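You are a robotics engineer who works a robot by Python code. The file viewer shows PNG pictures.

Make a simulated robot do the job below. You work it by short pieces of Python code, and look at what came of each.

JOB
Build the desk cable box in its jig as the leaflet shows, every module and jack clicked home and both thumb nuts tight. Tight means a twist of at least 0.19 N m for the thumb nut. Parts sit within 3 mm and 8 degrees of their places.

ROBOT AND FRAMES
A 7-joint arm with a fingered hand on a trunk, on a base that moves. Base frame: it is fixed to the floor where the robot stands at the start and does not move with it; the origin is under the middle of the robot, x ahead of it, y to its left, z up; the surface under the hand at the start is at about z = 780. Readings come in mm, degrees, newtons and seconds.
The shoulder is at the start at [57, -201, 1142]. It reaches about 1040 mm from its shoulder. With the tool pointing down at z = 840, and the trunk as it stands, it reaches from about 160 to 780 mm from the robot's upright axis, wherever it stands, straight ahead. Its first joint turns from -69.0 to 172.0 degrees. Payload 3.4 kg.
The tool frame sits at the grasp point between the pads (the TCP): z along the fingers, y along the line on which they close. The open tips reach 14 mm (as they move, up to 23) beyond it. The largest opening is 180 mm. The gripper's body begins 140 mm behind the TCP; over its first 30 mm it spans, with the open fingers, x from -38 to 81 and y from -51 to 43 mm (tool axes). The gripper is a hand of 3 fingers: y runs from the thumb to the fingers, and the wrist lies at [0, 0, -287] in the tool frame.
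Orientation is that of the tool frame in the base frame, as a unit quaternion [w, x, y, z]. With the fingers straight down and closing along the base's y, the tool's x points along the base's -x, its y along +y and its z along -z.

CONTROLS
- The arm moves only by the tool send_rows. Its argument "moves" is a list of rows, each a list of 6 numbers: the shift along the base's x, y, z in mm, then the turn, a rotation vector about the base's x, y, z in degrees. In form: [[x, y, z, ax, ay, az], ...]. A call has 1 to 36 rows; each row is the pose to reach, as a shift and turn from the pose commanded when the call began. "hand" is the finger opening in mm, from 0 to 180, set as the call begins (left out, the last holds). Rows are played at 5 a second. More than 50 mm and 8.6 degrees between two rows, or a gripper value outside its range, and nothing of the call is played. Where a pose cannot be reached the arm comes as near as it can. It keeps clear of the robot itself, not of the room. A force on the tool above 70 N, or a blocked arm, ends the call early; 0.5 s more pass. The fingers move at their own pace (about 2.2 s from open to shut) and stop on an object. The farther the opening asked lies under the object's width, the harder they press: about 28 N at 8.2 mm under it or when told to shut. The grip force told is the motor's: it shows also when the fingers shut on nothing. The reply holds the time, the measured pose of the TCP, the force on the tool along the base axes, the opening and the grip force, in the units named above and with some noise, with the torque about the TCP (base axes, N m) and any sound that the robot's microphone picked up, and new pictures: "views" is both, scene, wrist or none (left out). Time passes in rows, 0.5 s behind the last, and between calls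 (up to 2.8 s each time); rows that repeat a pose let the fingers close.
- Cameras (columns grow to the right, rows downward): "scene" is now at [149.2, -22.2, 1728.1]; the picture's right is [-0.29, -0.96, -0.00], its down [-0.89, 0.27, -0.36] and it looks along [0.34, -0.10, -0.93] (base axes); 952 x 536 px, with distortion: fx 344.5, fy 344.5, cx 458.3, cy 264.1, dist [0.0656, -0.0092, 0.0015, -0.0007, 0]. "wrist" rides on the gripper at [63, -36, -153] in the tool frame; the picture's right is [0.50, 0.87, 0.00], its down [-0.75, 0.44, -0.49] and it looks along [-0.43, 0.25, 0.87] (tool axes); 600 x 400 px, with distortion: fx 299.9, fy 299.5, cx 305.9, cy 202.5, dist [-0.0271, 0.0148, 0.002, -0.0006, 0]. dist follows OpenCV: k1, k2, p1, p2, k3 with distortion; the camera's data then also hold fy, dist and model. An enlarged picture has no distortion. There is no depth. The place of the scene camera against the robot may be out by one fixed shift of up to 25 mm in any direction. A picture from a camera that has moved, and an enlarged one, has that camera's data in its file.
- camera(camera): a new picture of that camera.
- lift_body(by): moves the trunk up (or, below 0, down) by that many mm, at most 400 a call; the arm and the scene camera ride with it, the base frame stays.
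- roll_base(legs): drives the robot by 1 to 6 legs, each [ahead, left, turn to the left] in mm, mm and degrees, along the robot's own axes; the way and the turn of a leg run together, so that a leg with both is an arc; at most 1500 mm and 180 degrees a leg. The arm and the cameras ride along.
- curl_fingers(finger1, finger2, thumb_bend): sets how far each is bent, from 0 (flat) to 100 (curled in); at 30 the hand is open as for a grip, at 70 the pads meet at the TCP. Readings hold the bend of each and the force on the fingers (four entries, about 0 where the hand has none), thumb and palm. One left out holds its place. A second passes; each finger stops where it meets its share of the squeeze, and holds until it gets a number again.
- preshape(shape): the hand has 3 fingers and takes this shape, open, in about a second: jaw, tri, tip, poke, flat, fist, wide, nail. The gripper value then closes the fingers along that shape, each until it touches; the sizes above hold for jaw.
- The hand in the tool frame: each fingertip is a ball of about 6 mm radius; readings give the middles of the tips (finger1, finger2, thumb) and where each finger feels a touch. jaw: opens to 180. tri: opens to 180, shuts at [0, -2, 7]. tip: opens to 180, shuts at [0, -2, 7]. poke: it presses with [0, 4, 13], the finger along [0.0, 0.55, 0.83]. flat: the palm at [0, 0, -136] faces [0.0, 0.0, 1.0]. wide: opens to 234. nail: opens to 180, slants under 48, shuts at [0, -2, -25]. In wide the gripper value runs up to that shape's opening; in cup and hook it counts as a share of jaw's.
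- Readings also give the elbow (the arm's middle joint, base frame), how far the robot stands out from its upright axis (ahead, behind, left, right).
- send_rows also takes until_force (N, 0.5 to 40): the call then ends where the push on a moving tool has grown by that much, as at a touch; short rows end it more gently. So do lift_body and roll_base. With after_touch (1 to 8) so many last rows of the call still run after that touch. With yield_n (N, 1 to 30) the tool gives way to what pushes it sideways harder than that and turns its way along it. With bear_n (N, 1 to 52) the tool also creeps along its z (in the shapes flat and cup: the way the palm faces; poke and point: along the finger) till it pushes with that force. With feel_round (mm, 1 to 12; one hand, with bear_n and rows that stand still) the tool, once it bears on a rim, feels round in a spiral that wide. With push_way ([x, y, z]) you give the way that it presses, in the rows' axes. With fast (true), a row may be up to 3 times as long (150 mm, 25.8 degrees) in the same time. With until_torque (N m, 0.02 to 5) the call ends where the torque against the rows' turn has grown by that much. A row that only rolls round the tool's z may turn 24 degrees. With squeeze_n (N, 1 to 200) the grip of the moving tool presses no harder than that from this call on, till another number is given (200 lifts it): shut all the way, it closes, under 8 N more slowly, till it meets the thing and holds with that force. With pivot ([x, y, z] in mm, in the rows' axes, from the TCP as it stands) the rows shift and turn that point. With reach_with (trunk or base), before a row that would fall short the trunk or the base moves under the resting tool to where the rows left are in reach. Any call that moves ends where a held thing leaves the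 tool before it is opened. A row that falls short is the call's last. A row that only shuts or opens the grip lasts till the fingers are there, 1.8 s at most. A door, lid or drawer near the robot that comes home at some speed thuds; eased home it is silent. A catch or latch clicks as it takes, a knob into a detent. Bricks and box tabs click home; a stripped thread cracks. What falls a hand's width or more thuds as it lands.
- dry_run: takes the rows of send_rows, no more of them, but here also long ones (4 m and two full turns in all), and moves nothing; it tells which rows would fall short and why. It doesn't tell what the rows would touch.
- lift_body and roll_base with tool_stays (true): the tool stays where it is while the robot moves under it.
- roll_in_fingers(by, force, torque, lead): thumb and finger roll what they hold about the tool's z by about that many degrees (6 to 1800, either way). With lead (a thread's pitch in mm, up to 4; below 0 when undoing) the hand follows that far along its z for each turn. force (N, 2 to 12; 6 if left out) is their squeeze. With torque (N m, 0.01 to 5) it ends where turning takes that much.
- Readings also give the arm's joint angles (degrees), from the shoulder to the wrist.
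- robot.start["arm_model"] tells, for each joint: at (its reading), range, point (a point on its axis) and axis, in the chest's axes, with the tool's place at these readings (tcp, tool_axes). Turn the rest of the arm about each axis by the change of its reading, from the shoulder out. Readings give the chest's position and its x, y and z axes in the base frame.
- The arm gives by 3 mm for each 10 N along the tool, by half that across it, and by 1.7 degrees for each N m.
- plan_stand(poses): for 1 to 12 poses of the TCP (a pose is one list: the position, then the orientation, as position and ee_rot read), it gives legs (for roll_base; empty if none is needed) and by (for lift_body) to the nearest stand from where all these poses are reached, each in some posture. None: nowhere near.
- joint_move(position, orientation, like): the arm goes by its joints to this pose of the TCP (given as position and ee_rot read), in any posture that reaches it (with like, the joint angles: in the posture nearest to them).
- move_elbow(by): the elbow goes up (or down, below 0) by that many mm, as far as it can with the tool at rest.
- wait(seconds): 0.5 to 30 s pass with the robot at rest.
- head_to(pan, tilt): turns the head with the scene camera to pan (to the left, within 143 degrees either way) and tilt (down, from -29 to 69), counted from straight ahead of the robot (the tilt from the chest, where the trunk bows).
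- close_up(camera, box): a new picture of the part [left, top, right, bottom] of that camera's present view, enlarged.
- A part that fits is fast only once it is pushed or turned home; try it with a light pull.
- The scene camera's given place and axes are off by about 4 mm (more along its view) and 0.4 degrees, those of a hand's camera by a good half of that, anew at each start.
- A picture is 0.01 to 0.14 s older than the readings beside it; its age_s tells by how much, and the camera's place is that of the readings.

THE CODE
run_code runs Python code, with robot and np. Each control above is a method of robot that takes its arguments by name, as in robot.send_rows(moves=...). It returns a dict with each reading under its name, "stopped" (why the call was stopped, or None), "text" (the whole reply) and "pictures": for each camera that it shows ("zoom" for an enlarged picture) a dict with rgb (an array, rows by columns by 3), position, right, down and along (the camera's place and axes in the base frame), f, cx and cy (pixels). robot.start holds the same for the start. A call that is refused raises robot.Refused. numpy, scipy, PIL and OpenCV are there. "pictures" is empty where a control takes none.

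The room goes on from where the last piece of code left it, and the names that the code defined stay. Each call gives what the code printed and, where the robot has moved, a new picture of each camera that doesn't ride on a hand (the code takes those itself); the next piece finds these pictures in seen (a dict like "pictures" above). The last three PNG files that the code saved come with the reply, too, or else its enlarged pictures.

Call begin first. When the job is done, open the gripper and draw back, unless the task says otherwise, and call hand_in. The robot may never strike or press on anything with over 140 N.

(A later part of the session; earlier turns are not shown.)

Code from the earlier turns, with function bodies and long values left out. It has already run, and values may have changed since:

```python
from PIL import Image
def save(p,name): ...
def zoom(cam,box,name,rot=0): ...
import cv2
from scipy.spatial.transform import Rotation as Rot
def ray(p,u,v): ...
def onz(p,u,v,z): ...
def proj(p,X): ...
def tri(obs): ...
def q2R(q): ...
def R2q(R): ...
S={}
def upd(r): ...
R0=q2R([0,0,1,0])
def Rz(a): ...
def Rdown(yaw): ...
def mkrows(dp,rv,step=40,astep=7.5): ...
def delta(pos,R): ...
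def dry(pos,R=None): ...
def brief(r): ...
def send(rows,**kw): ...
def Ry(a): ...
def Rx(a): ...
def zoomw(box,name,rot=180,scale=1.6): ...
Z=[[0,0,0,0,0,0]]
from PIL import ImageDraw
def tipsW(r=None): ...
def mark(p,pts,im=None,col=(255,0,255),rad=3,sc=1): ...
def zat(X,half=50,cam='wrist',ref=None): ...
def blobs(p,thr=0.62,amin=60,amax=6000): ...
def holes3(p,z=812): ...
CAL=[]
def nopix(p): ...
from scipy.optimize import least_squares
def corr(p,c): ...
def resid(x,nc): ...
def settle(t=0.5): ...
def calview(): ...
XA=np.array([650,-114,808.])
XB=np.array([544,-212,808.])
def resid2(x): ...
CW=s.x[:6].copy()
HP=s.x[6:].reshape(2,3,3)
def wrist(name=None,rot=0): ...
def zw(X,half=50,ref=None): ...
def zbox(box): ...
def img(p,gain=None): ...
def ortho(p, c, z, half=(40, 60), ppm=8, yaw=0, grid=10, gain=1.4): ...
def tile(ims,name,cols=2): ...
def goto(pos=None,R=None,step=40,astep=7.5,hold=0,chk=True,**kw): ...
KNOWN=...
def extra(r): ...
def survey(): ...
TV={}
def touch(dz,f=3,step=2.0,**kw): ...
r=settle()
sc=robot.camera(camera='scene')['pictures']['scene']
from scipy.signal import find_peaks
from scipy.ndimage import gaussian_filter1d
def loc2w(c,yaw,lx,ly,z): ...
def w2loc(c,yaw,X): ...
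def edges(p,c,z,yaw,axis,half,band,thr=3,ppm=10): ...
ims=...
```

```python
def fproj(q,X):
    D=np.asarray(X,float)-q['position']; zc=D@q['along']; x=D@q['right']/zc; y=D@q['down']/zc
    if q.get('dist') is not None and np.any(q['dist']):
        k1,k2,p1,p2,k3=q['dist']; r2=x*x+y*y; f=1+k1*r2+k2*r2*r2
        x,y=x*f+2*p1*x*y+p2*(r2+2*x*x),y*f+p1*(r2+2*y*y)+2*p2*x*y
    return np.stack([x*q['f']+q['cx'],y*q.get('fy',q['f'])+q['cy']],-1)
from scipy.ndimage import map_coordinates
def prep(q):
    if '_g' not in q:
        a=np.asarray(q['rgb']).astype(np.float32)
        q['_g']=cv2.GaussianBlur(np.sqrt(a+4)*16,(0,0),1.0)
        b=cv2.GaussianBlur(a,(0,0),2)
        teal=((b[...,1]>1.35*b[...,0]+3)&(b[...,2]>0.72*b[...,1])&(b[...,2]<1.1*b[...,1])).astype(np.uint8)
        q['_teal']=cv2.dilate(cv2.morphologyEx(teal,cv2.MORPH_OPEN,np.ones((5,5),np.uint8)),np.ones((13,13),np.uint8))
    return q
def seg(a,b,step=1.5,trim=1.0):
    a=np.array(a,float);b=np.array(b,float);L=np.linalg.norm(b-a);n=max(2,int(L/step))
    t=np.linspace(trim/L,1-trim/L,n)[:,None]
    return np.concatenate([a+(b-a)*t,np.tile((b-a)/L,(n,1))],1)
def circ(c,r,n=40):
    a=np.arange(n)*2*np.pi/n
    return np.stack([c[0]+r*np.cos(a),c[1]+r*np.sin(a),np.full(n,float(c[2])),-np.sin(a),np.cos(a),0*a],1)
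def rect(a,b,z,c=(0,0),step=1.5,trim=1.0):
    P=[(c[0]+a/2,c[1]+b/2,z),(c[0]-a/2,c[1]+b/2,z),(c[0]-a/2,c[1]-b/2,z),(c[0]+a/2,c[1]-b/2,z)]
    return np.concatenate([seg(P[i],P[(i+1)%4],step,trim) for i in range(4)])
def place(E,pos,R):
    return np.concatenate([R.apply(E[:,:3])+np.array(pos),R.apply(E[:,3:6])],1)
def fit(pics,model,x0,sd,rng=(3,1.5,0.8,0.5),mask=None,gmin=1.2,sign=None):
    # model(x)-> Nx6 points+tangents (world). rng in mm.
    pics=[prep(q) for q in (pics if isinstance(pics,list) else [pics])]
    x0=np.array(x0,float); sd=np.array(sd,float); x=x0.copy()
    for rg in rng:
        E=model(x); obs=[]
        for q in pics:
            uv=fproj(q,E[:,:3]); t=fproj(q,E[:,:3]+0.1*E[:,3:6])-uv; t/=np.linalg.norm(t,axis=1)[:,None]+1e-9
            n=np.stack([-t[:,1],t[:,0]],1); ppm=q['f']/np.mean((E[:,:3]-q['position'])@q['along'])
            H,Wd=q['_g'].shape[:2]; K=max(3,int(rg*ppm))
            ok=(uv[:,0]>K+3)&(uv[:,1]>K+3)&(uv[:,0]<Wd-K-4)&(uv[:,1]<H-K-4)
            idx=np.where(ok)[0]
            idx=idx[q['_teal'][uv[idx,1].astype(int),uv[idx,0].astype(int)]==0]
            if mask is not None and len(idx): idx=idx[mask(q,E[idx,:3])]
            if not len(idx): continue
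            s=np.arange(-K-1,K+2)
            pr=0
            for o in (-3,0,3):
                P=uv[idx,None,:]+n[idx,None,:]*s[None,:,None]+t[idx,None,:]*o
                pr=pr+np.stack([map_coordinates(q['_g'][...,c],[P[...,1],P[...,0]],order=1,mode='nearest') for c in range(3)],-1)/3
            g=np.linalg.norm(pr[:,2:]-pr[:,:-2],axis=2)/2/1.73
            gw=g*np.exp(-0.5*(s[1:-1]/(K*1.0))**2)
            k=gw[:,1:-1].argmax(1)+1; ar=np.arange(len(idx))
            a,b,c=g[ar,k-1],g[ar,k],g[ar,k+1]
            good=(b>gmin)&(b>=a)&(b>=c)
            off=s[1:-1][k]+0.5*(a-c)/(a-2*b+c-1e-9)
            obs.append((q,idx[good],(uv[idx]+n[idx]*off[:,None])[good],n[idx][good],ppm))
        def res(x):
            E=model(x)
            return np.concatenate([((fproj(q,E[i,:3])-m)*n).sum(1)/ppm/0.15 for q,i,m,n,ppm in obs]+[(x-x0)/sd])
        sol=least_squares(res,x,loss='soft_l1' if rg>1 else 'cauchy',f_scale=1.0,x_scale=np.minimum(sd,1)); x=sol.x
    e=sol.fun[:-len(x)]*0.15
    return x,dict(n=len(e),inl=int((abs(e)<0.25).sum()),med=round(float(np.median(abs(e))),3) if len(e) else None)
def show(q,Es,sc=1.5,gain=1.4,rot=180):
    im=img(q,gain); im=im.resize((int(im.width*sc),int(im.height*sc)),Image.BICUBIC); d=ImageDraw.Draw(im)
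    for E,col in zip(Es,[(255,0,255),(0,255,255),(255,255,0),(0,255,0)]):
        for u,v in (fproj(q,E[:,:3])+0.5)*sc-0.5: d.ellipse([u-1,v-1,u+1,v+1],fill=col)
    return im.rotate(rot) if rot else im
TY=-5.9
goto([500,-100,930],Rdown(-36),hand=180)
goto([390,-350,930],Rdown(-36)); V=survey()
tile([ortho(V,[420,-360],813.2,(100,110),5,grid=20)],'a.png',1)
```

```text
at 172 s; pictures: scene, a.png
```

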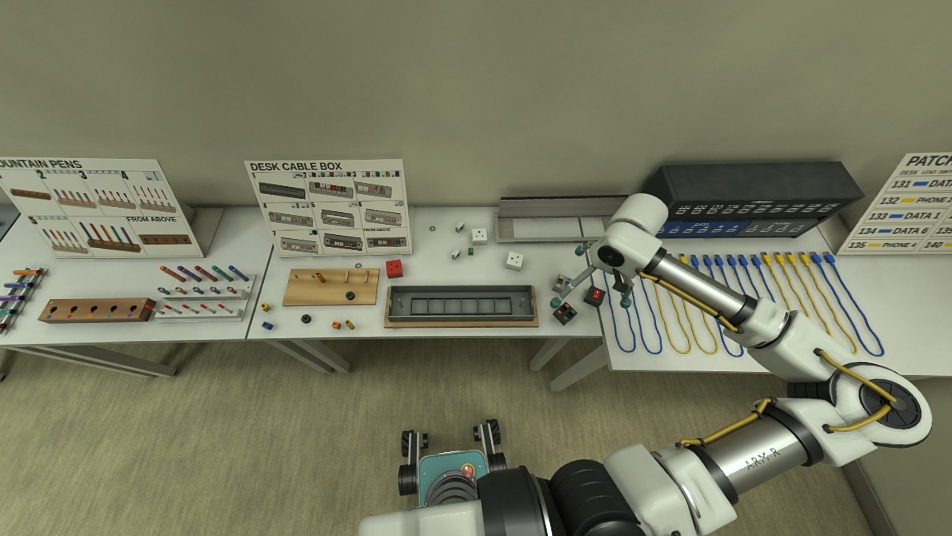

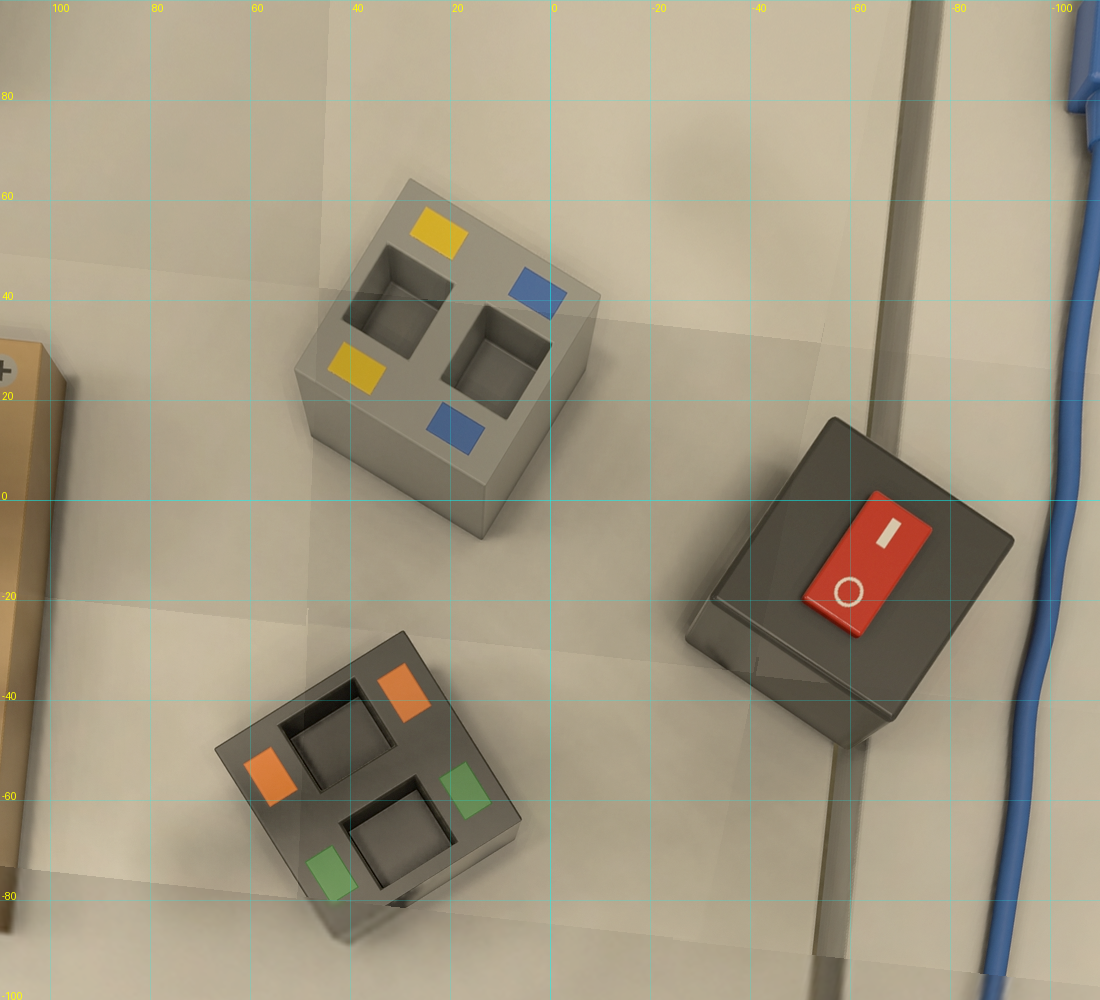

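```python
def modfit(pics,x,y,yaw,z=813.2,size=45.0,sdz=0.01,sds=0.01):
    m=lambda p: place(rect(p[4],p[4],0),[p[0],p[1],p[3]],Rz(p[2]))
    p,info=fit(pics,m,[x,y,yaw,z,size],[5,5,5,sdz,sds]); return p,info,m(p)
MOD={}
for n,g in dict(sw=(406,-422.5,-34),grey=(453.6,-339.4,59),black=(362,-323.6,32)).items():
    p,info,E=modfit(V[1:],*g,sds=2); print(n,p,info); MOD[n]=p
p,info,E=modfit(TV[-130][1:],544,-212,67.5,sds=2); print(p,info)
goto([406,-422.5,880],Rdown(-34),hand=100); settle(0.8)
def ztiles(X,r=32,z2=None):
    # enlarged pictures that cover a disc of radius r round X
    ref=wrist(); X=np.array(X,float)
    pts=np.array([X+[dx,dy,dz] for dx in(-r,r) for dy in(-r,r) for dz in ((0,) if z2 is None else (0,z2-X[2]))])
    uv=fproj(ref,X+ (pts-X)*[0.8,0.8,1]); lo=np.maximum(uv.min(0),0); hi=np.minimum(uv.max(0),[600,400])
    c=(lo+hi)/2; h=max(50,(hi[0]-lo[0])/2,(hi[1]-lo[1])/2*1.5)
    return zbox([max(0,c[0]-h),max(0,c[1]-h/1.5),min(600,c[0]+h),min(400,c[1]+h/1.5)])
q=ztiles([406,-422.5,813],36)
p,info,E=modfit(q,*MOD['sw'][:3],sds=2); print(p,info)
p2,info,E=modfit([q]+V[1:],*MOD['sw'][:3],sds=2,sdz=5); print(p2,info)
show(q,[E]).save('a.png')
```

```text
Traceback (most recent call last):
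  File "code31", line 7, in <module>
    p,info,E=modfit(V[1:],*g,sds=2); print(n,p,info); MOD[n]=p
             ~~~~~~^^^^^^^^^^^^^^^^
  File "code31", line 4, in modfit
    p,info=fit(pics,m,[x,y,yaw,z,size],[5,5,5,sdz,sds]); return p,info,m(p)
           ~~~^^^^^^^^^^^^^^^^^^^^^^^^^^^^^^^^^^^^^^^^^
  File "code30", line 59, in fit
    sol=least_squares(res,x,loss='soft_l1' if rg>1 else 'cauchy',f_scale=1.0,x_scale=np.minimum(sd,1)); x=sol.x
  File "code30", line 58, in res
    return np.concatenate([((fproj(q,E[i,:3])-m)*n).sum(1)/ppm/0.15 for q,i,m,n,ppm in obs]+[(x-x0)/sd])
                                     ~^^^^^^
IndexError: index 96 is out of bounds for axis 0 with size 96
at 172 s; pictures: none, as the robot has not moved
```

```python
SQ=rect(45,45,0)
def scl(E,sx,sy=None):
    E=E.copy(); E[:,0]*=sx; E[:,1]*=(sx if sy is None else sy); return E
def modfit(pics,x,y,yaw,z=813.2,size=45.0,sdz=0.01,sds=0.01):
    m=lambda p: place(scl(SQ,p[4]/45),[p[0],p[1],p[3]],Rz(p[2]))
    p,info=fit(pics,m,[x,y,yaw,z,size],[5,5,5,sdz,sds]); return p,info,m(p)
MOD={}
for n,g in dict(sw=(406,-422.5,-34),grey=(453.6,-339.4,59),black=(362,-323.6,32)).items():
    p,info,E=modfit(V[1:],*g,sds=2); print(n,p,info); MOD[n]=p
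p,info,E=modfit(TV[-130][1:],544,-212,67.5,sds=2); print(p,info)
goto([406,-422.5,880],Rdown(-34),hand=100); settle(0.8)
def ztiles(X,r=32,z2=None):
    ref=wrist(); X=np.array(X,float)
    a=np.arange(12)*np.pi/6
    pts=np.array([X+[r*np.cos(t),r*np.sin(t),dz] for t in a for dz in ((0,) if z2 is None else (0,z2-X[2]))])
    uv=fproj(ref,pts); lo=np.maximum(uv.min(0),0); hi=np.minimum(uv.max(0),[600,400])
    c=(lo+hi)/2; h=max(50,(hi[0]-lo[0])/2,(hi[1]-lo[1])/2*1.5)
    return zbox([max(0,c[0]-h),max(0,c[1]-h/1.5),min(600,c[0]+h),min(400,c[1]+h/1.5)])
q=ztiles([406,-422.5,813],36)
p,info,E=modfit(q,*MOD['sw'][:3],sds=2); print(p,info)
show(q,[E]).save('a.png')
p2,info,E=modfit([q]+V[1:],*MOD['sw'][:3],sds=2,sdz=5); print(p2,info)
```

```text
sw [ 407.19 -423.04  -33.93  813.2    44.49] {'n': 99, 'inl': 98, 'med': 0.037}
grey [ 453.79 -339.36   58.64  813.2    44.89] {'n': 132, 'inl': 131, 'med': 0.01}
black [ 363.25 -323.54   32.03  813.2    44.96] {'n': 112, 'inl': 112, 'med': 0.014}
[ 546.95 -210.74   67.31  813.2    44.71] {'n': 14, 'inl': 14, 'med': 0.001}
[ 405.61 -424.13  -34.15  813.2    44.58] {'n': 117, 'inl': 116, 'med': 0.017}
[ 408.21 -424.3   -34.12  806.4    45.57] {'n': 182, 'inl': 156, 'med': 0.029}
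at 174 s; pictures: scene, a.png
```

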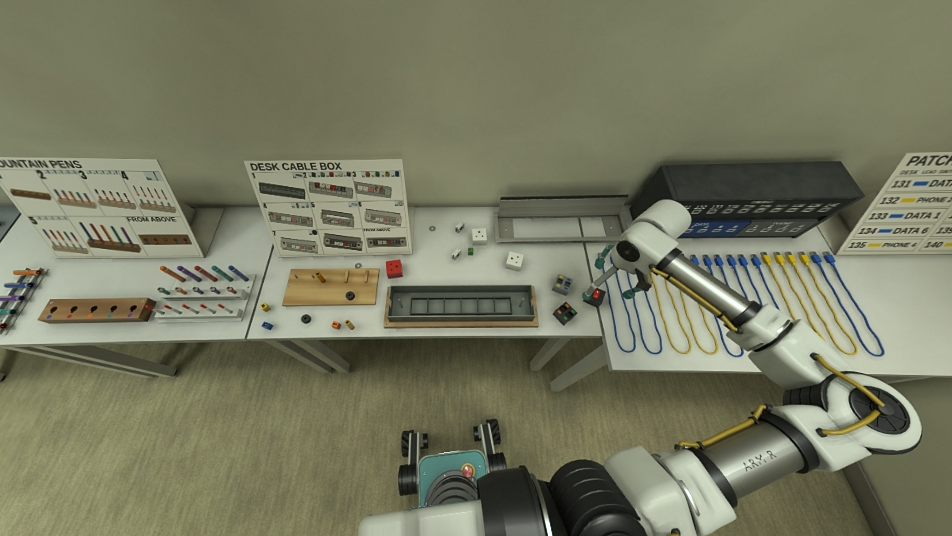

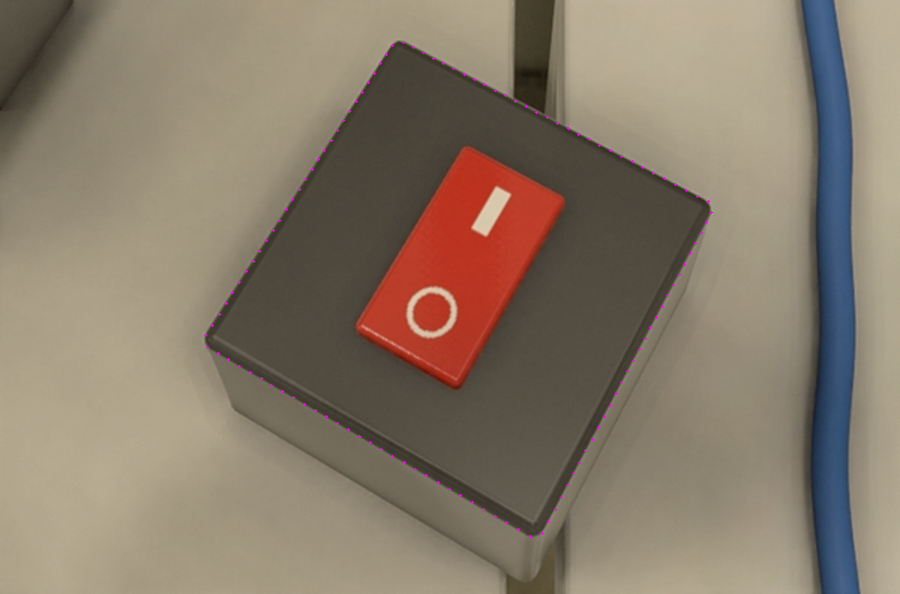

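```python
def servo(pos,R=None,tol=0.35,n=4,**kw):
    for i in range(n):
        settle(0.5)
        dp,rv=delta(pos,R)
        if np.linalg.norm(dp)<tol and np.linalg.norm(rv)<0.15: break
        r=goto(pos,R,step=15 if np.linalg.norm(dp)<60 else 40,**kw)
        if r['stopped']: print('STOP',r['stopped']); return r
    else: settle(0.5)
    return S['r']
def tilt(): 
    z=S['R'].apply([0,0,1]); return np.degrees(np.arcsin(z[:2]))
def yaw_now():
    y=S['R'].apply([0,1,0]); return np.degrees(np.arctan2(-y[0],y[1]))
send(Z*2,hand=72)
servo([p[0],p[1],845],Rdown(p[2]))
goto([p[0],p[1],817],step=5,until_force=4); servo([p[0],p[1],817],Rdown(p[2]))
print(brief(S['r']),tilt(),yaw_now(),S['r']['fingertips'])
q=ztiles([p[0],p[1],813],36)
p,info,E=modfit(q,*p[:3],size=44.55); print(p,info,p[:2]-S['p'][:2])
show(q,[E]).save('a.png'); wrist('b.png');
```

```text
t=187.8 pos=[ 405.4 -424.2  817.1] F=[0.5, -1.1, 0.7] T=[0.02, 0.0, 0.01] w=71.7 g=0.0 stop=None [ 0.08 -0.14] -33.82653056439923 [[36.7, 20.7, 7.2], [-37.4, 21.3, 8.2], [-0.5, -42.5, 7.3]]
[ 404.44 -424.82  -34.1   813.2    44.66] {'n': 118, 'inl': 118, 'med': 0.013} [-0.96 -0.62]
at 188 s; pictures: scene, a.png, b.png
```

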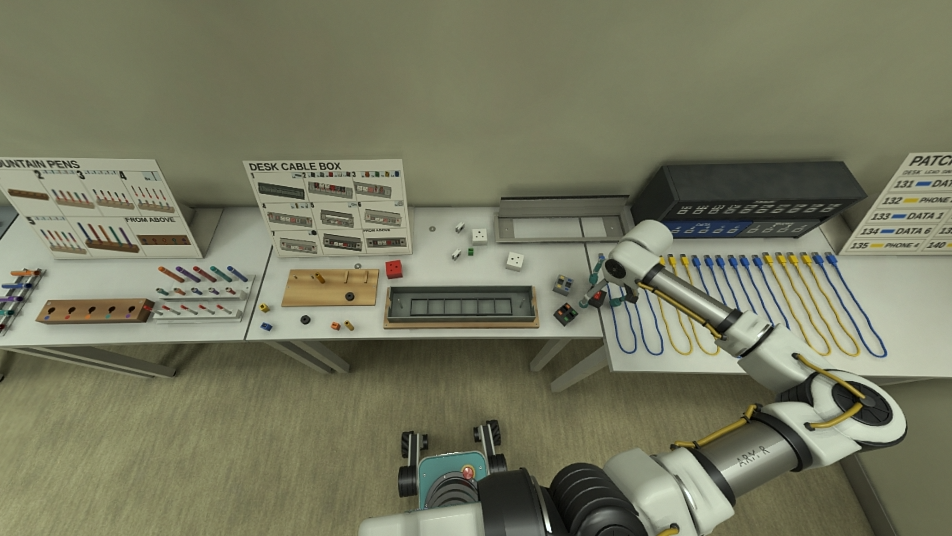

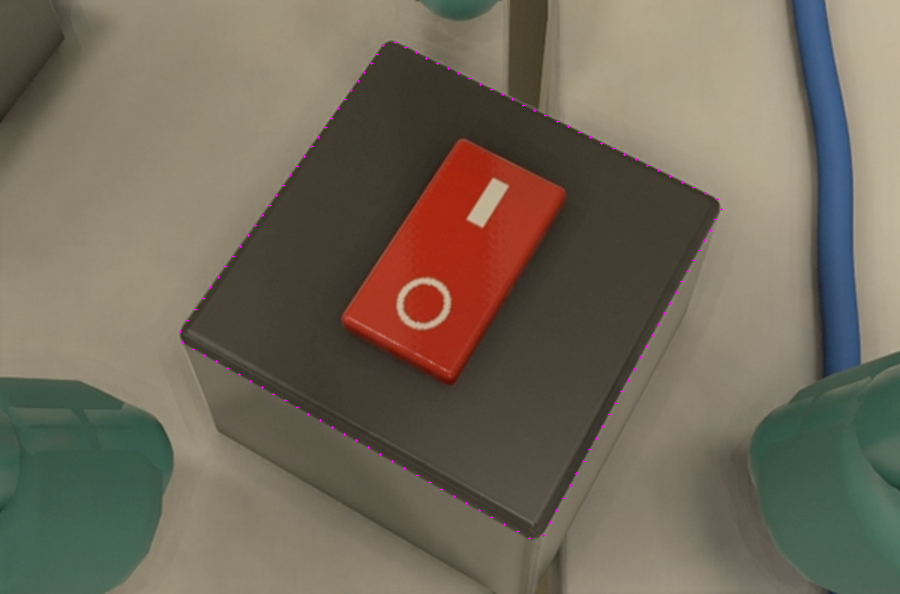

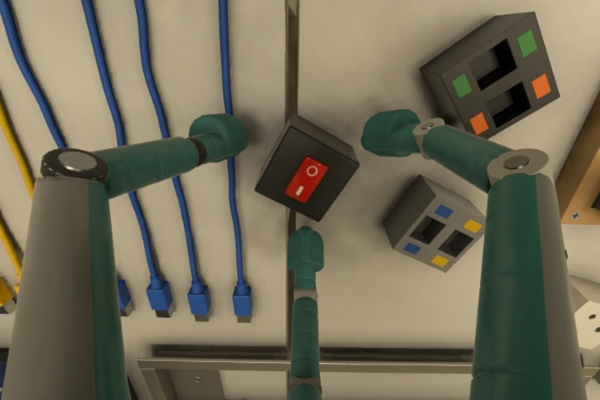

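```python
def grip_info(r=None):
    r=r or S['r']
    return f"w={r['gripper_width']} g={r['grasp_force']} ff={r['finger forces'][:4]} tips={r['fingertips']} touch={r.get('touch')} F={r.get('mean force',r['force'])}"
servo([p[0],p[1],817],Rdown(p[2]))
r=send(Z*8,hand=0,squeeze_n=10); extra(r); settle(); print(grip_info())
q=ztiles([p[0],p[1],813],36)
p,info,E=modfit(q,*p[:3],size=44.6); print(p,info,p[:2]-S['p'][:2],yaw_now())
show(q,[E]).save('a.png'); wrist('b.png');
```

```text
! touch: [[24.0, 16.0, 7.5], [-20.9, 13.7, 7.4], [-0.2, -17.9, 6.6]]
w=42.4 g=9.9 ff=[9.6, 9.3, 0.0, 0.0] tips=[[27.7, 16.0, 6.6], [-25.2, 14.3, 6.9], [0.4, -20.4, 5.9]] touch=[[24.4, 15.7, 6.8], [-20.9, 14.1, 6.3], [-0.6, -17.8, 6.0]] F=[-0.07, 0.14, -0.08]
[ 403.94 -422.99  -33.4   813.2    44.6 ] {'n': 36, 'inl': 35, 'med': 0.047} [0.24 2.31] -34.18806946413406
at 196 s; pictures: scene, a.png, b.png
```

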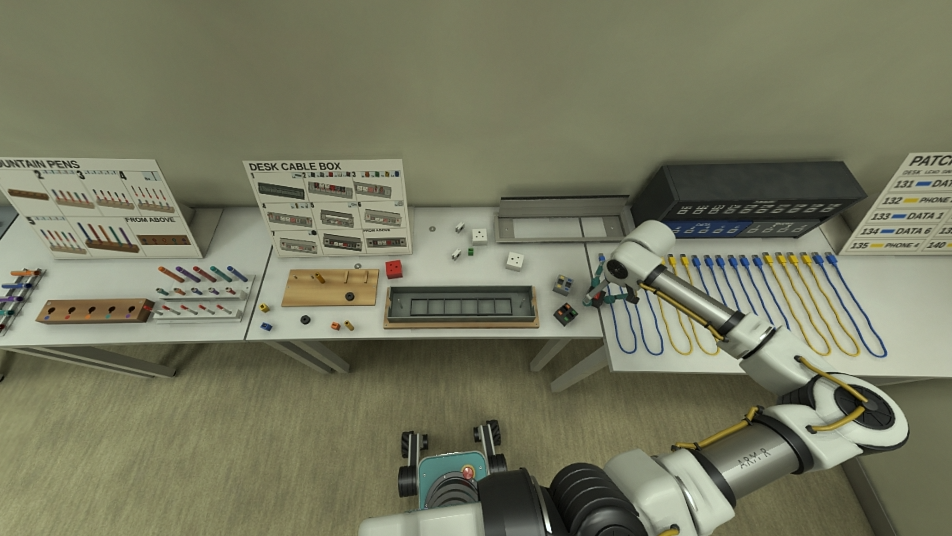

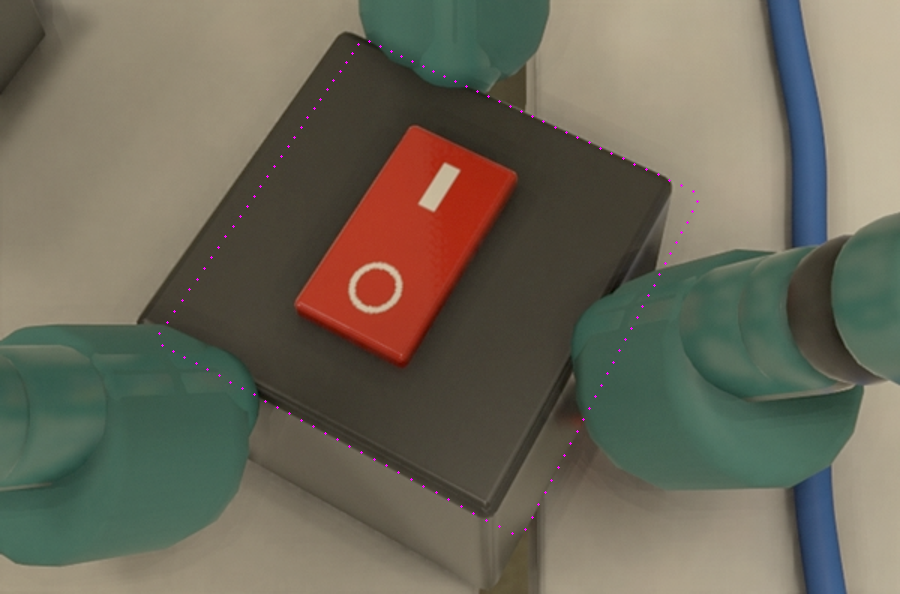

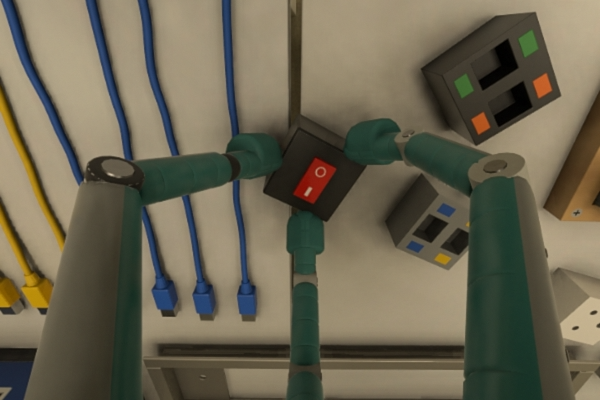

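```python
goto(S['p']+[0,0,12],step=3); goto(S['p']+[0,0,60],step=15); settle(); print(grip_info())
def boxE(a,b,h,vis=(-1,-1),trim=1.5,step=1.5,bev=0.0):
    # origin: middle of the top face. vis: signs of the x and y faces seen by the camera
    sx,sy=vis
    return np.concatenate([rect(a-bev,b-bev,0,step=step,trim=trim),
      seg([sx*a/2,-b/2,-h],[sx*a/2,b/2,-h],step,trim),seg([-a/2,sy*b/2,-h],[a/2,sy*b/2,-h],step,trim),
      seg([sx*a/2,sy*b/2,0],[sx*a/2,sy*b/2,-h],step,trim),seg([sx*a/2,-sy*b/2,0],[sx*a/2,-sy*b/2,-h],step,trim),seg([-sx*a/2,sy*b/2,0],[-sx*a/2,sy*b/2,-h],step,trim)])
def handframe():
    # frame at the TCP with z up and x,y as the base's at yaw 0
    return S['p'].copy(),S['R']*R0.inv()
def held_pose(h):
    o,Rh=handframe(); return o+Rh.apply(h[:3]),Rh*Rot.from_rotvec(h[3:6],degrees=True)
def heldfit(q,E0,h0,sd=(3,3,2,2,2,4),rng=(3,2,1.2,0.6,0.4),**kw):
    m=lambda h: place(E0,*held_pose(h))
    h,info=fit(q,m,h0,sd,rng,**kw); return h,info,m(h)
ES=boxE(45,45,32,bev=0.4)
q=ztiles(S['p']+[0,0,-4],40,S['p'][2]-36)
h,info,E=heldfit(q,ES,[-1,5,-4,0,0,0]); print(h,info)
show(q,[E]).save('a.png')
```

```text
! touch: [[24.1, 15.8, 7.0], [-21.1, 15.2, 7.4], [-0.3, -17.3, 5.6]]
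  ! touch: [[23.7, 15.8, 6.6], [-20.7, 15.1, 7.2], [-0.3, -17.8, 5.8]]
w=42.5 g=9.9 ff=[9.9, 9.9, 0.1, 0.0] tips=[[27.5, 15.9, 7.4], [-25.0, 15.5, 6.7], [0.4, -20.4, 5.9]] touch=[[23.9, 15.5, 6.7], [-21.2, 15.5, 6.3], [0.5, -16.5, 5.6]] F=[0.26, -0.23, -0.64]
[-1.87  3.94 -6.58 -0.43 -0.83  0.92] {'n': 140, 'inl': 120, 'med': 0.051}
at 199 s; pictures: scene, a.png
```

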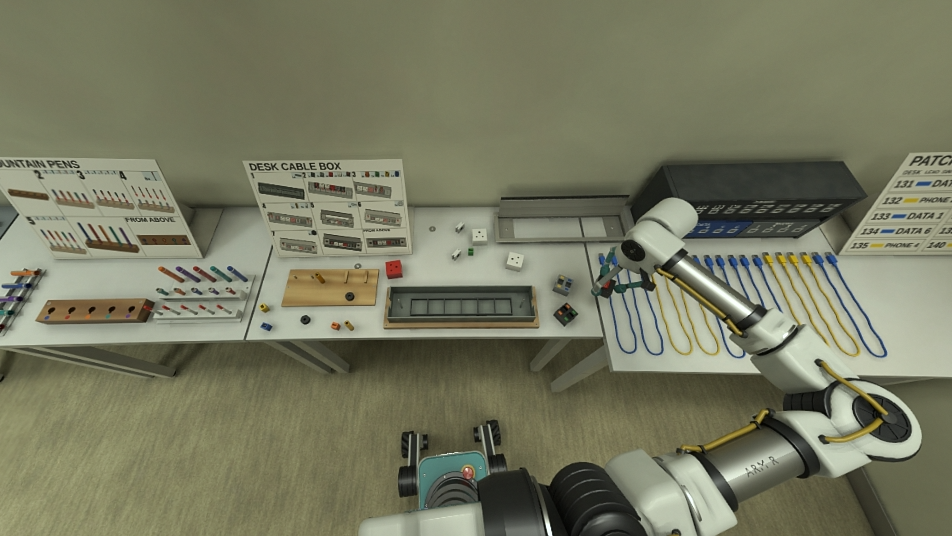

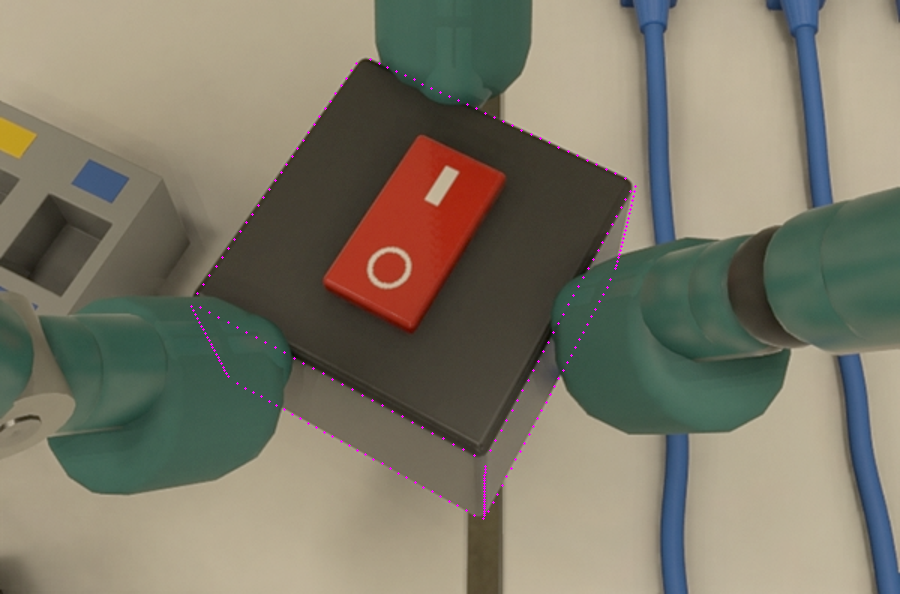

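```python
a=np.asarray(Image.open('b.png')).astype(float); w=wrist(); b=np.asarray(w['rgb']).astype(float)
for im in (a,b):
    sub=im[140:215,280:345]; m=(sub[...,0]>1.8*sub[...,1])&(sub[...,0]>70)
    yy,xx=np.nonzero(m); print(xx.mean()+280,yy.mean()+140,m.sum())
tile([Image.fromarray(x[100:240,230:390].astype(np.uint8)).resize((640,560),Image.BICUBIC) for x in (a,b)],'a.png')
for bev in (0.4,1.0):
  for z,sdz in ((-4,0.05),(-4,3)):
    h,info,E=heldfit(q,boxE(45,45,32,bev=bev),[-1,4.5,z,0,0,0],sd=(3,3,sdz,2,2,4)); print(bev,h,info)
```

```text
314.3961693548387 180.17741935483872 992
315.16293279022403 180.62627291242362 982
0.4 [-1.86  3.93 -6.54 -0.43 -0.83  0.76] {'n': 130, 'inl': 121, 'med': 0.033}
0.4 [-1.87  3.94 -6.54 -0.42 -0.83  0.82] {'n': 133, 'inl': 120, 'med': 0.033}
1.0 [-2.52  3.42 -4.87  0.26 -1.46  0.93] {'n': 138, 'inl': 124, 'med': 0.05}
1.0 [-2.51  3.44 -4.91  0.24 -1.46  0.96] {'n': 139, 'inl': 124, 'med': 0.047}
at 199 s; pictures: a.png
```

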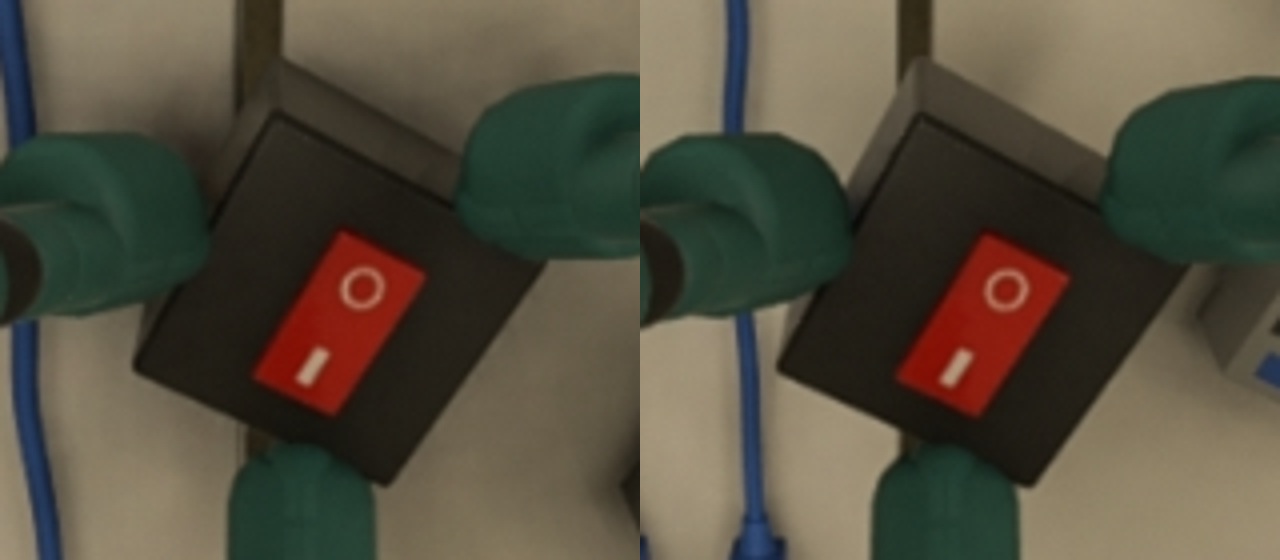

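```python
def boxE2(a,b,h,bev,vis=(-1,-1)):
    E=boxE(45,45,32,vis).copy(); n=len(SQ_n)
    E[:,0]*=a/45;E[:,1]*=b/45;E[:,2]*=h/32
    E[:n,:2]*=(a-bev)/a
    return E
SQ_n=rect(45,45,0,step=1.5,trim=1.5)
m=lambda h: place(boxE2(45,45,h[6],h[7]),*held_pose(h))
for z in (-4.2,):
    x,info=fit(q,m,[-2.5,3.5,z,0,0,0.9,32,0.8],[3,3,0.001,0.5,0.5,4,3,1],(1.5,1,0.6,0.4)); print(x,info)
x,info=fit(q,lambda h: place(scl(SQ,h[6]/45),*held_pose(h)),[-2.5,3.5,-4.2,0,0,0.9,44.5],[3,3,0.001,0.001,0.001,4,2],(1.5,1,0.6,0.4)); print(x,info)
o,Rh=handframe()
tile([ortho(q,o,o[2]-4.2,(40,35),11,yaw=yaw_now(),grid=5)],'a.png',1)
```

```text
[-2.75  3.3  -4.2  -0.55 -0.02  0.81 28.12  0.88] {'n': 133, 'inl': 130, 'med': 0.041}
[-2.71  3.27 -4.2  -0.   -0.    0.54 43.99] {'n': 78, 'inl': 78, 'med': 0.046}
at 199 s; pictures: a.png
```

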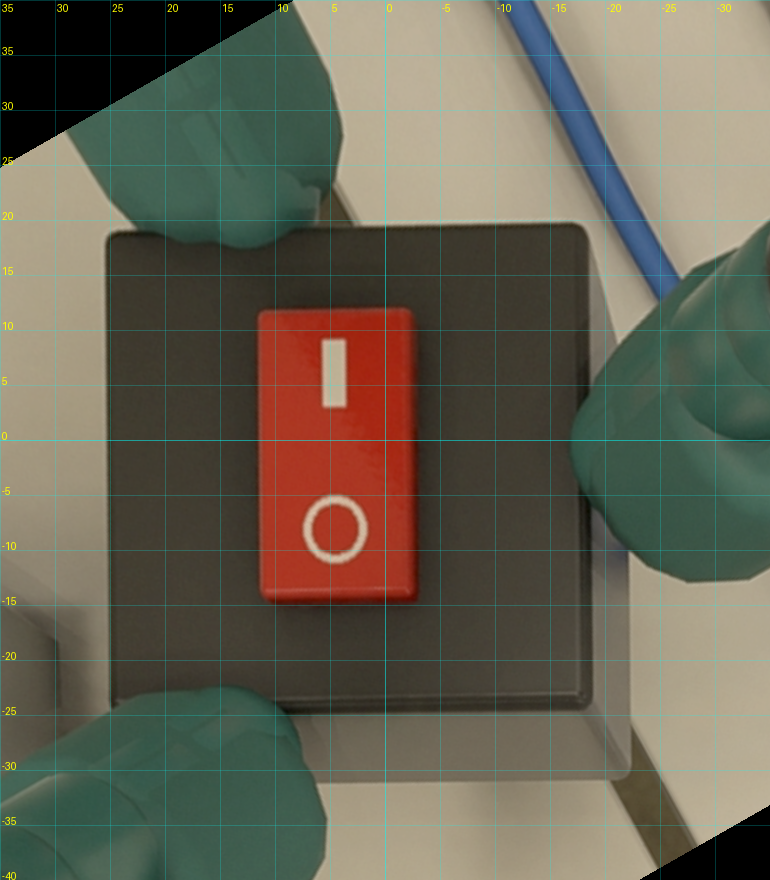

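```python
h=np.array([-2.5,3.35,-4.2,0,0,0.6])
TC=loc2w([412,-10],-6,7.5,-19.0,0)[:2]; TY=-5.95
PITCH=49.0; ZR=802.0; ZF=790.0; ZW=838.5
def celly(k): return (3.5-k)*PITCH   # k=1 is the left cell
def occl(o,X,boxes):
    # True where the line from o to X is free of all boxes (centre, R, half sizes)
    free=np.ones(len(X),bool)
    for c,R,hs in boxes:
        a=R.inv().apply(o-c); d=R.inv().apply(X-c)-a; d[np.abs(d)<1e-9]=1e-9
        t1=(-np.array(hs)-a)/d; t2=(np.array(hs)-a)/d
        tn=np.minimum(t1,t2).max(1); tf=np.maximum(t1,t2).min(1)
        L=np.linalg.norm(d,axis=1)
        free&=~((tn<tf)&(tn<1-1.0/L)&(tf>0))
    return free
def fingers_free(o,X):
    # rough tubes round the three fingers
    free=np.ones(len(X),bool); nail=S['r'].get('shape')=='nail'
    for t in np.array(S['r']['fingertips']):
        r=np.hypot(t[0],t[1]); e=np.array([t[0],t[1],0])/max(r,1e-6); ez=np.array([0,0,1.])
        if nail: J=[(t+e*10+ez*5,15),(t+e*38-ez*7,9),(t+e*66-ez*50,11),(e*34-ez*136,11)]
        else: J=[(t+e*9+ez*0,15),(t+e*27-ez*27,9),(t+e*38-ez*77,11),(e*34-ez*136,11)]
        for (a,ra),(b,rb) in zip(J[:-1],J[1:]):
            for s_ in np.linspace(0,1,8):
                c=S['p']+S['R'].apply(a+(b-a)*s_); d=X-o; L=np.linalg.norm(d,axis=1); d=d/L[:,None]
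                tt=np.minimum(d@(c-o),L); free&=np.linalg.norm(o+d*tt[:,None]-c,axis=1)>ra+(rb-ra)*min(1,s_*2)
    return free
DONE=[]
def tw(lx,ly,z,T=None):
    T=T if T is not None else (TC[0],TC[1],TY); return loc2w(T[:2],T[2],lx,ly,z)
def trayboxes(g=0.7):
    R=Rz(TY); B=[(tw(sx*46.6,0,814),R,(1.4+g,205,24.5+g)) for sx in(-1,1)]
    B+=[(tw(0,celly(k),806),R,(22.5+g,22.5+g,16+g)) for k in DONE]
    return B
ERIB=np.concatenate([rect(46.2,46.2,ZR,(0,celly(k))) for k in range(1,7)]+[rect(51.8,296.8,ZR)])
EWALL=np.concatenate([seg([sx*w_,-200,ZW],[sx*w_,200,ZW],2.5) for sx in(-1,1) for w_ in (45.2,47.9)])
def coarse(q,E,mask,rg=4,st=0.4):
    q=prep(q); E=E[mask(q,E[:,:3])]; g=q['_g']
    gx=cv2.Sobel(g,cv2.CV_32F,1,0); gy=cv2.Sobel(g,cv2.CV_32F,0,1); H,Wd=g.shape[:2]
    uv=fproj(q,E[:,:3]); k=(uv[:,0]>25)&(uv[:,1]>25)&(uv[:,0]<Wd-25)&(uv[:,1]<H-25); E=E[k]; uv=uv[k]
    t=fproj(q,E[:,:3]+0.1*E[:,3:6])-uv; t/=np.linalg.norm(t,axis=1)[:,None]+1e-9
    gx=cv2.GaussianBlur(gx,(0,0),0.8);gy=cv2.GaussianBlur(gy,(0,0),0.8)
    best=(-1,0,0)
    for dx in np.arange(-rg,rg+.01,st):
        for dy in np.arange(-rg,rg+.01,st):
            w_=np.round(fproj(q,E[:,:3]+[dx,dy,0])).astype(int); u=w_[:,0].clip(0,Wd-1); v=w_[:,1].clip(0,H-1)
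            sc=np.minimum(np.linalg.norm(-gx[v,u]*t[:,1:2]+gy[v,u]*t[:,:1],axis=1),40).sum()
            if sc>best[0]: best=(sc,dx,dy)
    return np.array(best[1:])
def trayfit(q,E0=None,boxes=(),sdy=0.05,sdz=0.001):
    E0=ERIB if E0 is None else E0
    B=trayboxes()+list(boxes)
    mask=lambda q,X: occl(q['position'],X,B)&fingers_free(q['position'],X)
    m=lambda t: place(E0,[t[0],t[1],t[3]],Rz(t[2]))
    t0=np.array([TC[0],TC[1],TY,0.]); t0[:2]+=coarse(q if not isinstance(q,list) else q[0],m(t0),mask)
    t,info=fit(q,m,t0,[2,2,sdy,sdz],(1.0,0.6,0.4),mask=mask)
    E=m(t); q1=q if not isinstance(q,list) else q[0]
    return t,info,E[mask(q1,E[:,:3])]
def heldbox(h,size=(45,45,32),g=1.0):
    c,R=held_pose(h); return (c+R.apply([0,0,-size[2]/2]),R,np.array(size)/2+g)
def tcp_for(h,Ptop,yaw,level=True):
    # TCP pose that puts the held part's top middle at Ptop, level, at this yaw
    Rp=Rz(yaw); hr=np.array(h[3:6],float)*(1 if level else np.array([0,0,1]))
    Rh=Rp*Rot.from_rotvec(hr,degrees=True).inv()
    return np.array(Ptop)-Rh.apply(h[:3]),Rh*R0
P,R=tcp_for(h,tw(0,celly(1),900),TY)
goto([S['p'][0],S['p'][1],P[2]]); goto(P,R,step=30)
P,R=tcp_for(h,tw(0,celly(1),850),TY); servo(P,R); print(grip_info())
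q=zbox([190,70,420,224])
t,info,Et=trayfit(q,boxes=[heldbox(h)],sdy=0.3,sdz=0.001); print(t,TC,info)
h2,info,E=heldfit(q,scl(SQ,44/45),h,sd=(3,3,0.001,0.001,0.001,3),rng=(1.5,1,0.5)); print(h2,info)
show(q,[Et,E],2).save('a.png')
```

```text
! touch: [[24.2, 16.7, 6.7], [-21.2, 14.6, 6.9], [0.2, -16.5, 6.6]]
  ! touch: [[23.1, 17.1, 6.8], [-21.1, 15.1, 6.9], [-0.2, -16.3, 7.6]]
  ! touch: [[23.8, 17.5, 7.7], [-20.7, 14.7, 7.6], [-0.2, -17.8, 7.0]]
  ! touch: [[23.3, 16.7, 7.0], [-21.0, 15.0, 7.4], [0.3, -16.7, 7.1]]
  ! touch: [[24.6, 16.8, 7.0], [-21.2, 14.4, 7.7], [-0.9, -17.5, 7.1]]
  ! touch: [[24.0, 17.2, 7.1], [-20.7, 14.9, 7.3], [0.1, -16.4, 7.0]]
w=41.1 g=9.9 ff=[10.4, 10.6, 0.0, 0.0] tips=[[27.2, 17.0, 6.5], [-24.8, 15.6, 7.3], [0.8, -20.6, 7.6]] touch=[[23.5, 17.0, 6.6], [-22.3, 14.4, 7.8], [-0.3, -17.4, 6.7]] F=[0.07, 0.02, -0.58]
[417.7  -28.58  -5.73   0.  ] [417.47 -29.68] {'n': 161, 'inl': 151, 'med': 0.072}
[-2.1   2.68 -4.2  -0.   -0.    0.37] {'n': 39, 'inl': 37, 'med': 0.05}
at 211 s; pictures: scene, a.png
```

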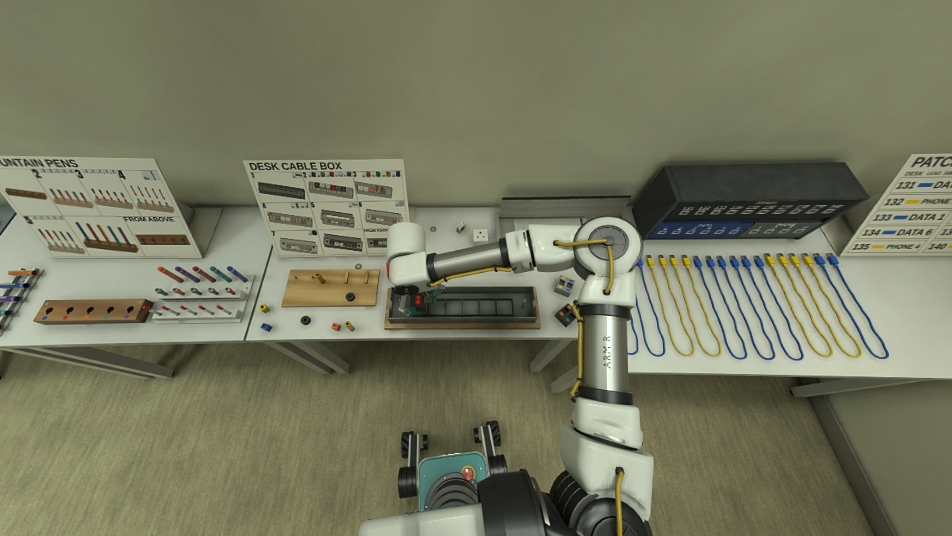

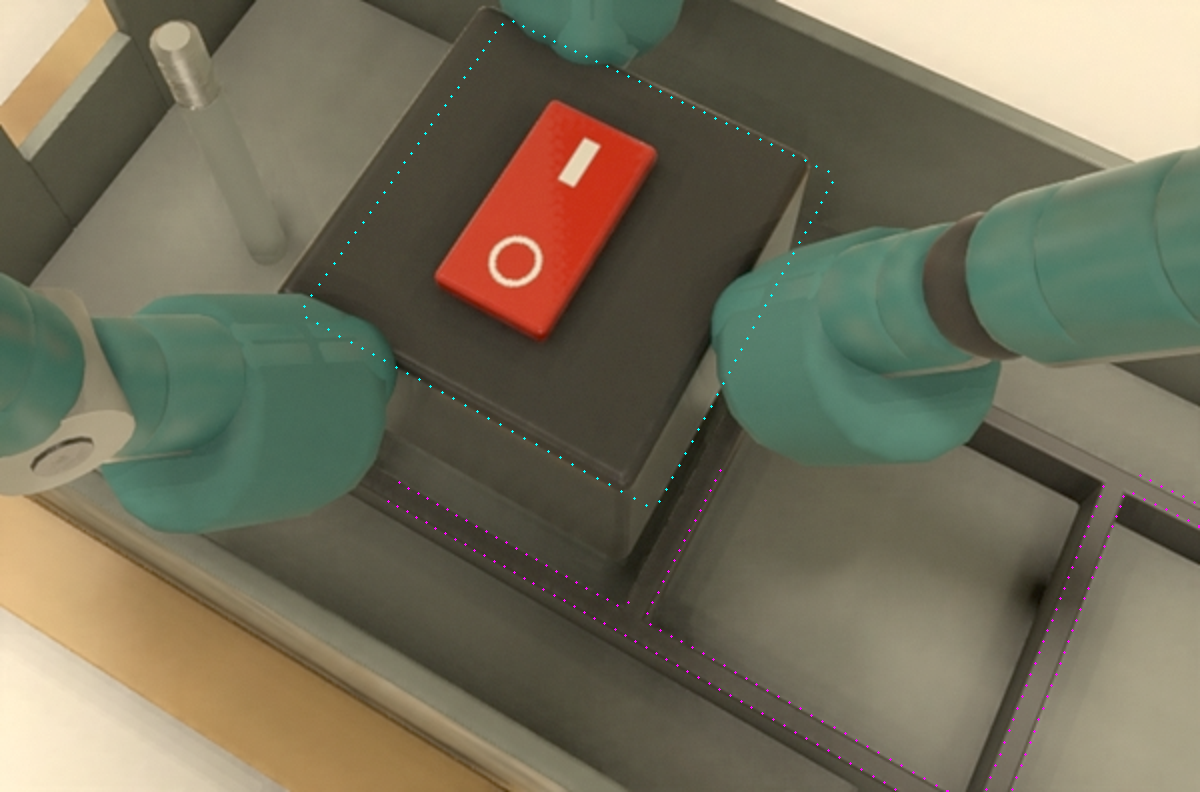

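```python
def extra(r):
    for l in r['text'].split('\n'):
        if l.strip() and not l.startswith(KNOWN+('touch',)): print('  !',l[:200])
o,Rh=handframe(); print(tilt(),yaw_now())
q2=ztiles(S['p']+[0,0,-4],40,S['p'][2]-36)
tile([ortho(q2,o,o[2]-4.2,(40,35),11,yaw=yaw_now(),grid=5,gain=1.8)],'a.png',1)
```

```text
[-0.11  0.12] -6.537819844065589
at 211 s; pictures: a.png
```

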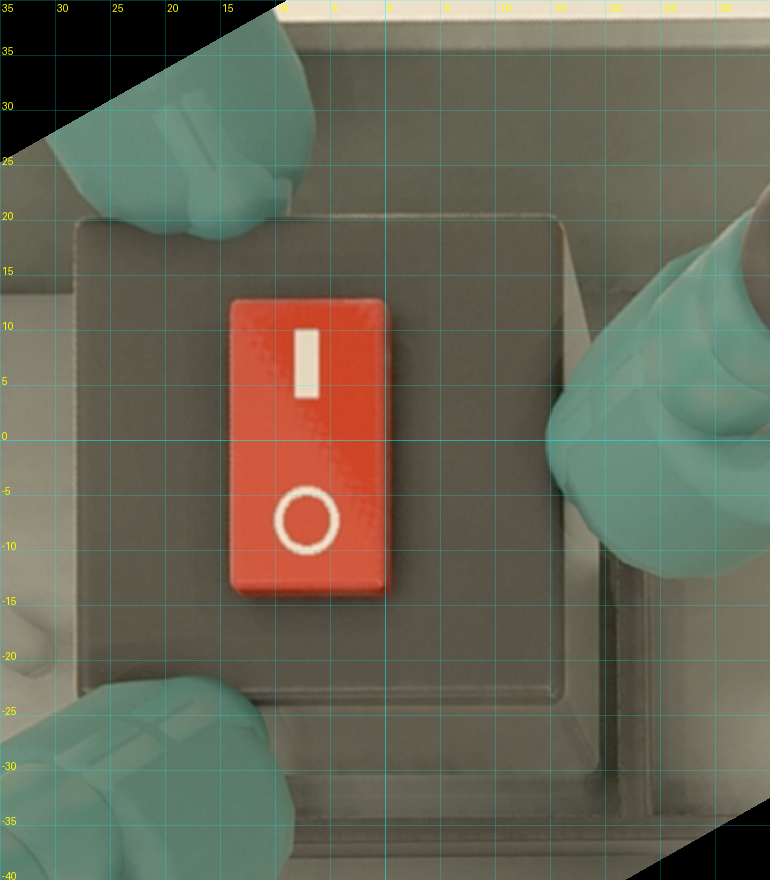

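```python
for qq in (q2,wrist()):
    print(S['R'].inv().apply(qq['position']-S['p']),S['R'].inv().apply(qq['along'])*57.3,S['R'].inv().apply(qq['right'])*57.3)
w2=wrist(); b2=np.asarray(w2['rgb']).astype(float)
for im in (a,b,b2):
    sub=im[140:215,280:345]; m_=(sub[...,0]>1.8*sub[...,1])&(sub[...,0]>70)
    yy,xx=np.nonzero(m_); print(xx.mean()+280,yy.mean()+140,m_.sum())
tile([Image.fromarray(x[100:240,230:390].astype(np.uint8)).resize((640,560),Image.BICUBIC) for x in (b,b2)],'a.png')
for n,p_,hh,pos,R_ in CAL[18::2]:
    p_=corr(p_,CW); print(R_.inv().apply(p_['position']-pos),R_.inv().apply(p_['along'])*57.3)
print(S['r']['text'])
```

```text
[  63.09  -34.68 -151.33] [-24.68  14.    49.78] [28.29 49.83  0.01]
[  63.09  -34.68 -151.33] [-24.68  14.    49.78] [28.29 49.83  0.01]
314.3961693548387 180.17741935483872 992
315.16293279022403 180.62627291242362 982
315.41540020263426 180.7274569402229 987
[  62.22  -36.97 -150.86] [-24.62  14.    49.81]
[  63.83  -36.8  -151.79] [-24.59  14.05  49.81]
[  62.76  -36.11 -150.18] [-24.68  14.04  49.77]
[  62.34  -36.38 -151.1 ] [-24.51  14.18  49.81]
[  63.55  -36.49 -151.24] [-24.7   14.06  49.75]
[  62.86  -35.1  -150.6 ] [-24.65  14.01  49.79]
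[  62.51  -36.09 -152.8 ] [-24.6   14.04  49.81]
[  60.93  -35.43 -152.08] [-24.52  13.91  49.88]
[  64.24  -34.83 -150.67] [-24.51  13.95  49.88]
time_s: 211.0
position: [431.7, 87.0, 854.3]
ee_rot: [-0.001, 0.057, 0.998, 0.001]
force: [0.5, 0.1, -0.1]
mean force: [0.07, 0.02, -0.58]
torque: [-0.01, -0.05, -0.02]
gripper_width: 41.1
grasp_force: 9.9
shape: jaw
bend: [59.0, 60.0, 63.0]
finger forces: [10.4, 10.6, 0.0, 0.0, 3.2, 0.1]
fingertips: [[27.2, 17.0, 6.5], [-24.8, 15.6, 7.3], [0.8, -20.6, 7.6]]
touch: [[23.5, 17.0, 6.6], [-22.3, 14.4, 7.8], [-0.3, -17.4, 6.7]]
joint angles: [113.1, 18.5, -108.1, 110.6, 100.4, -73.0, 4.6]
elbow: [319.4, -246.9, 1244.1]
trunk travel left (down, up): [-255.0, 287.0]
robot x, y, heading: [-96.8, 45.8, 0.2]
stands out: [603.0, 284.0, 271.0, 366.0]
chest position: [-58.3, 42.9, 1148.2]
chest axes: [[0.9926, -0.0002, -0.1217], [0.0005, 1.0, 0.0024], [0.1217, -0.0025, 0.9926]]
head pan, tilt: [-6.0, 62.1]
at 211 s; pictures: a.png
```

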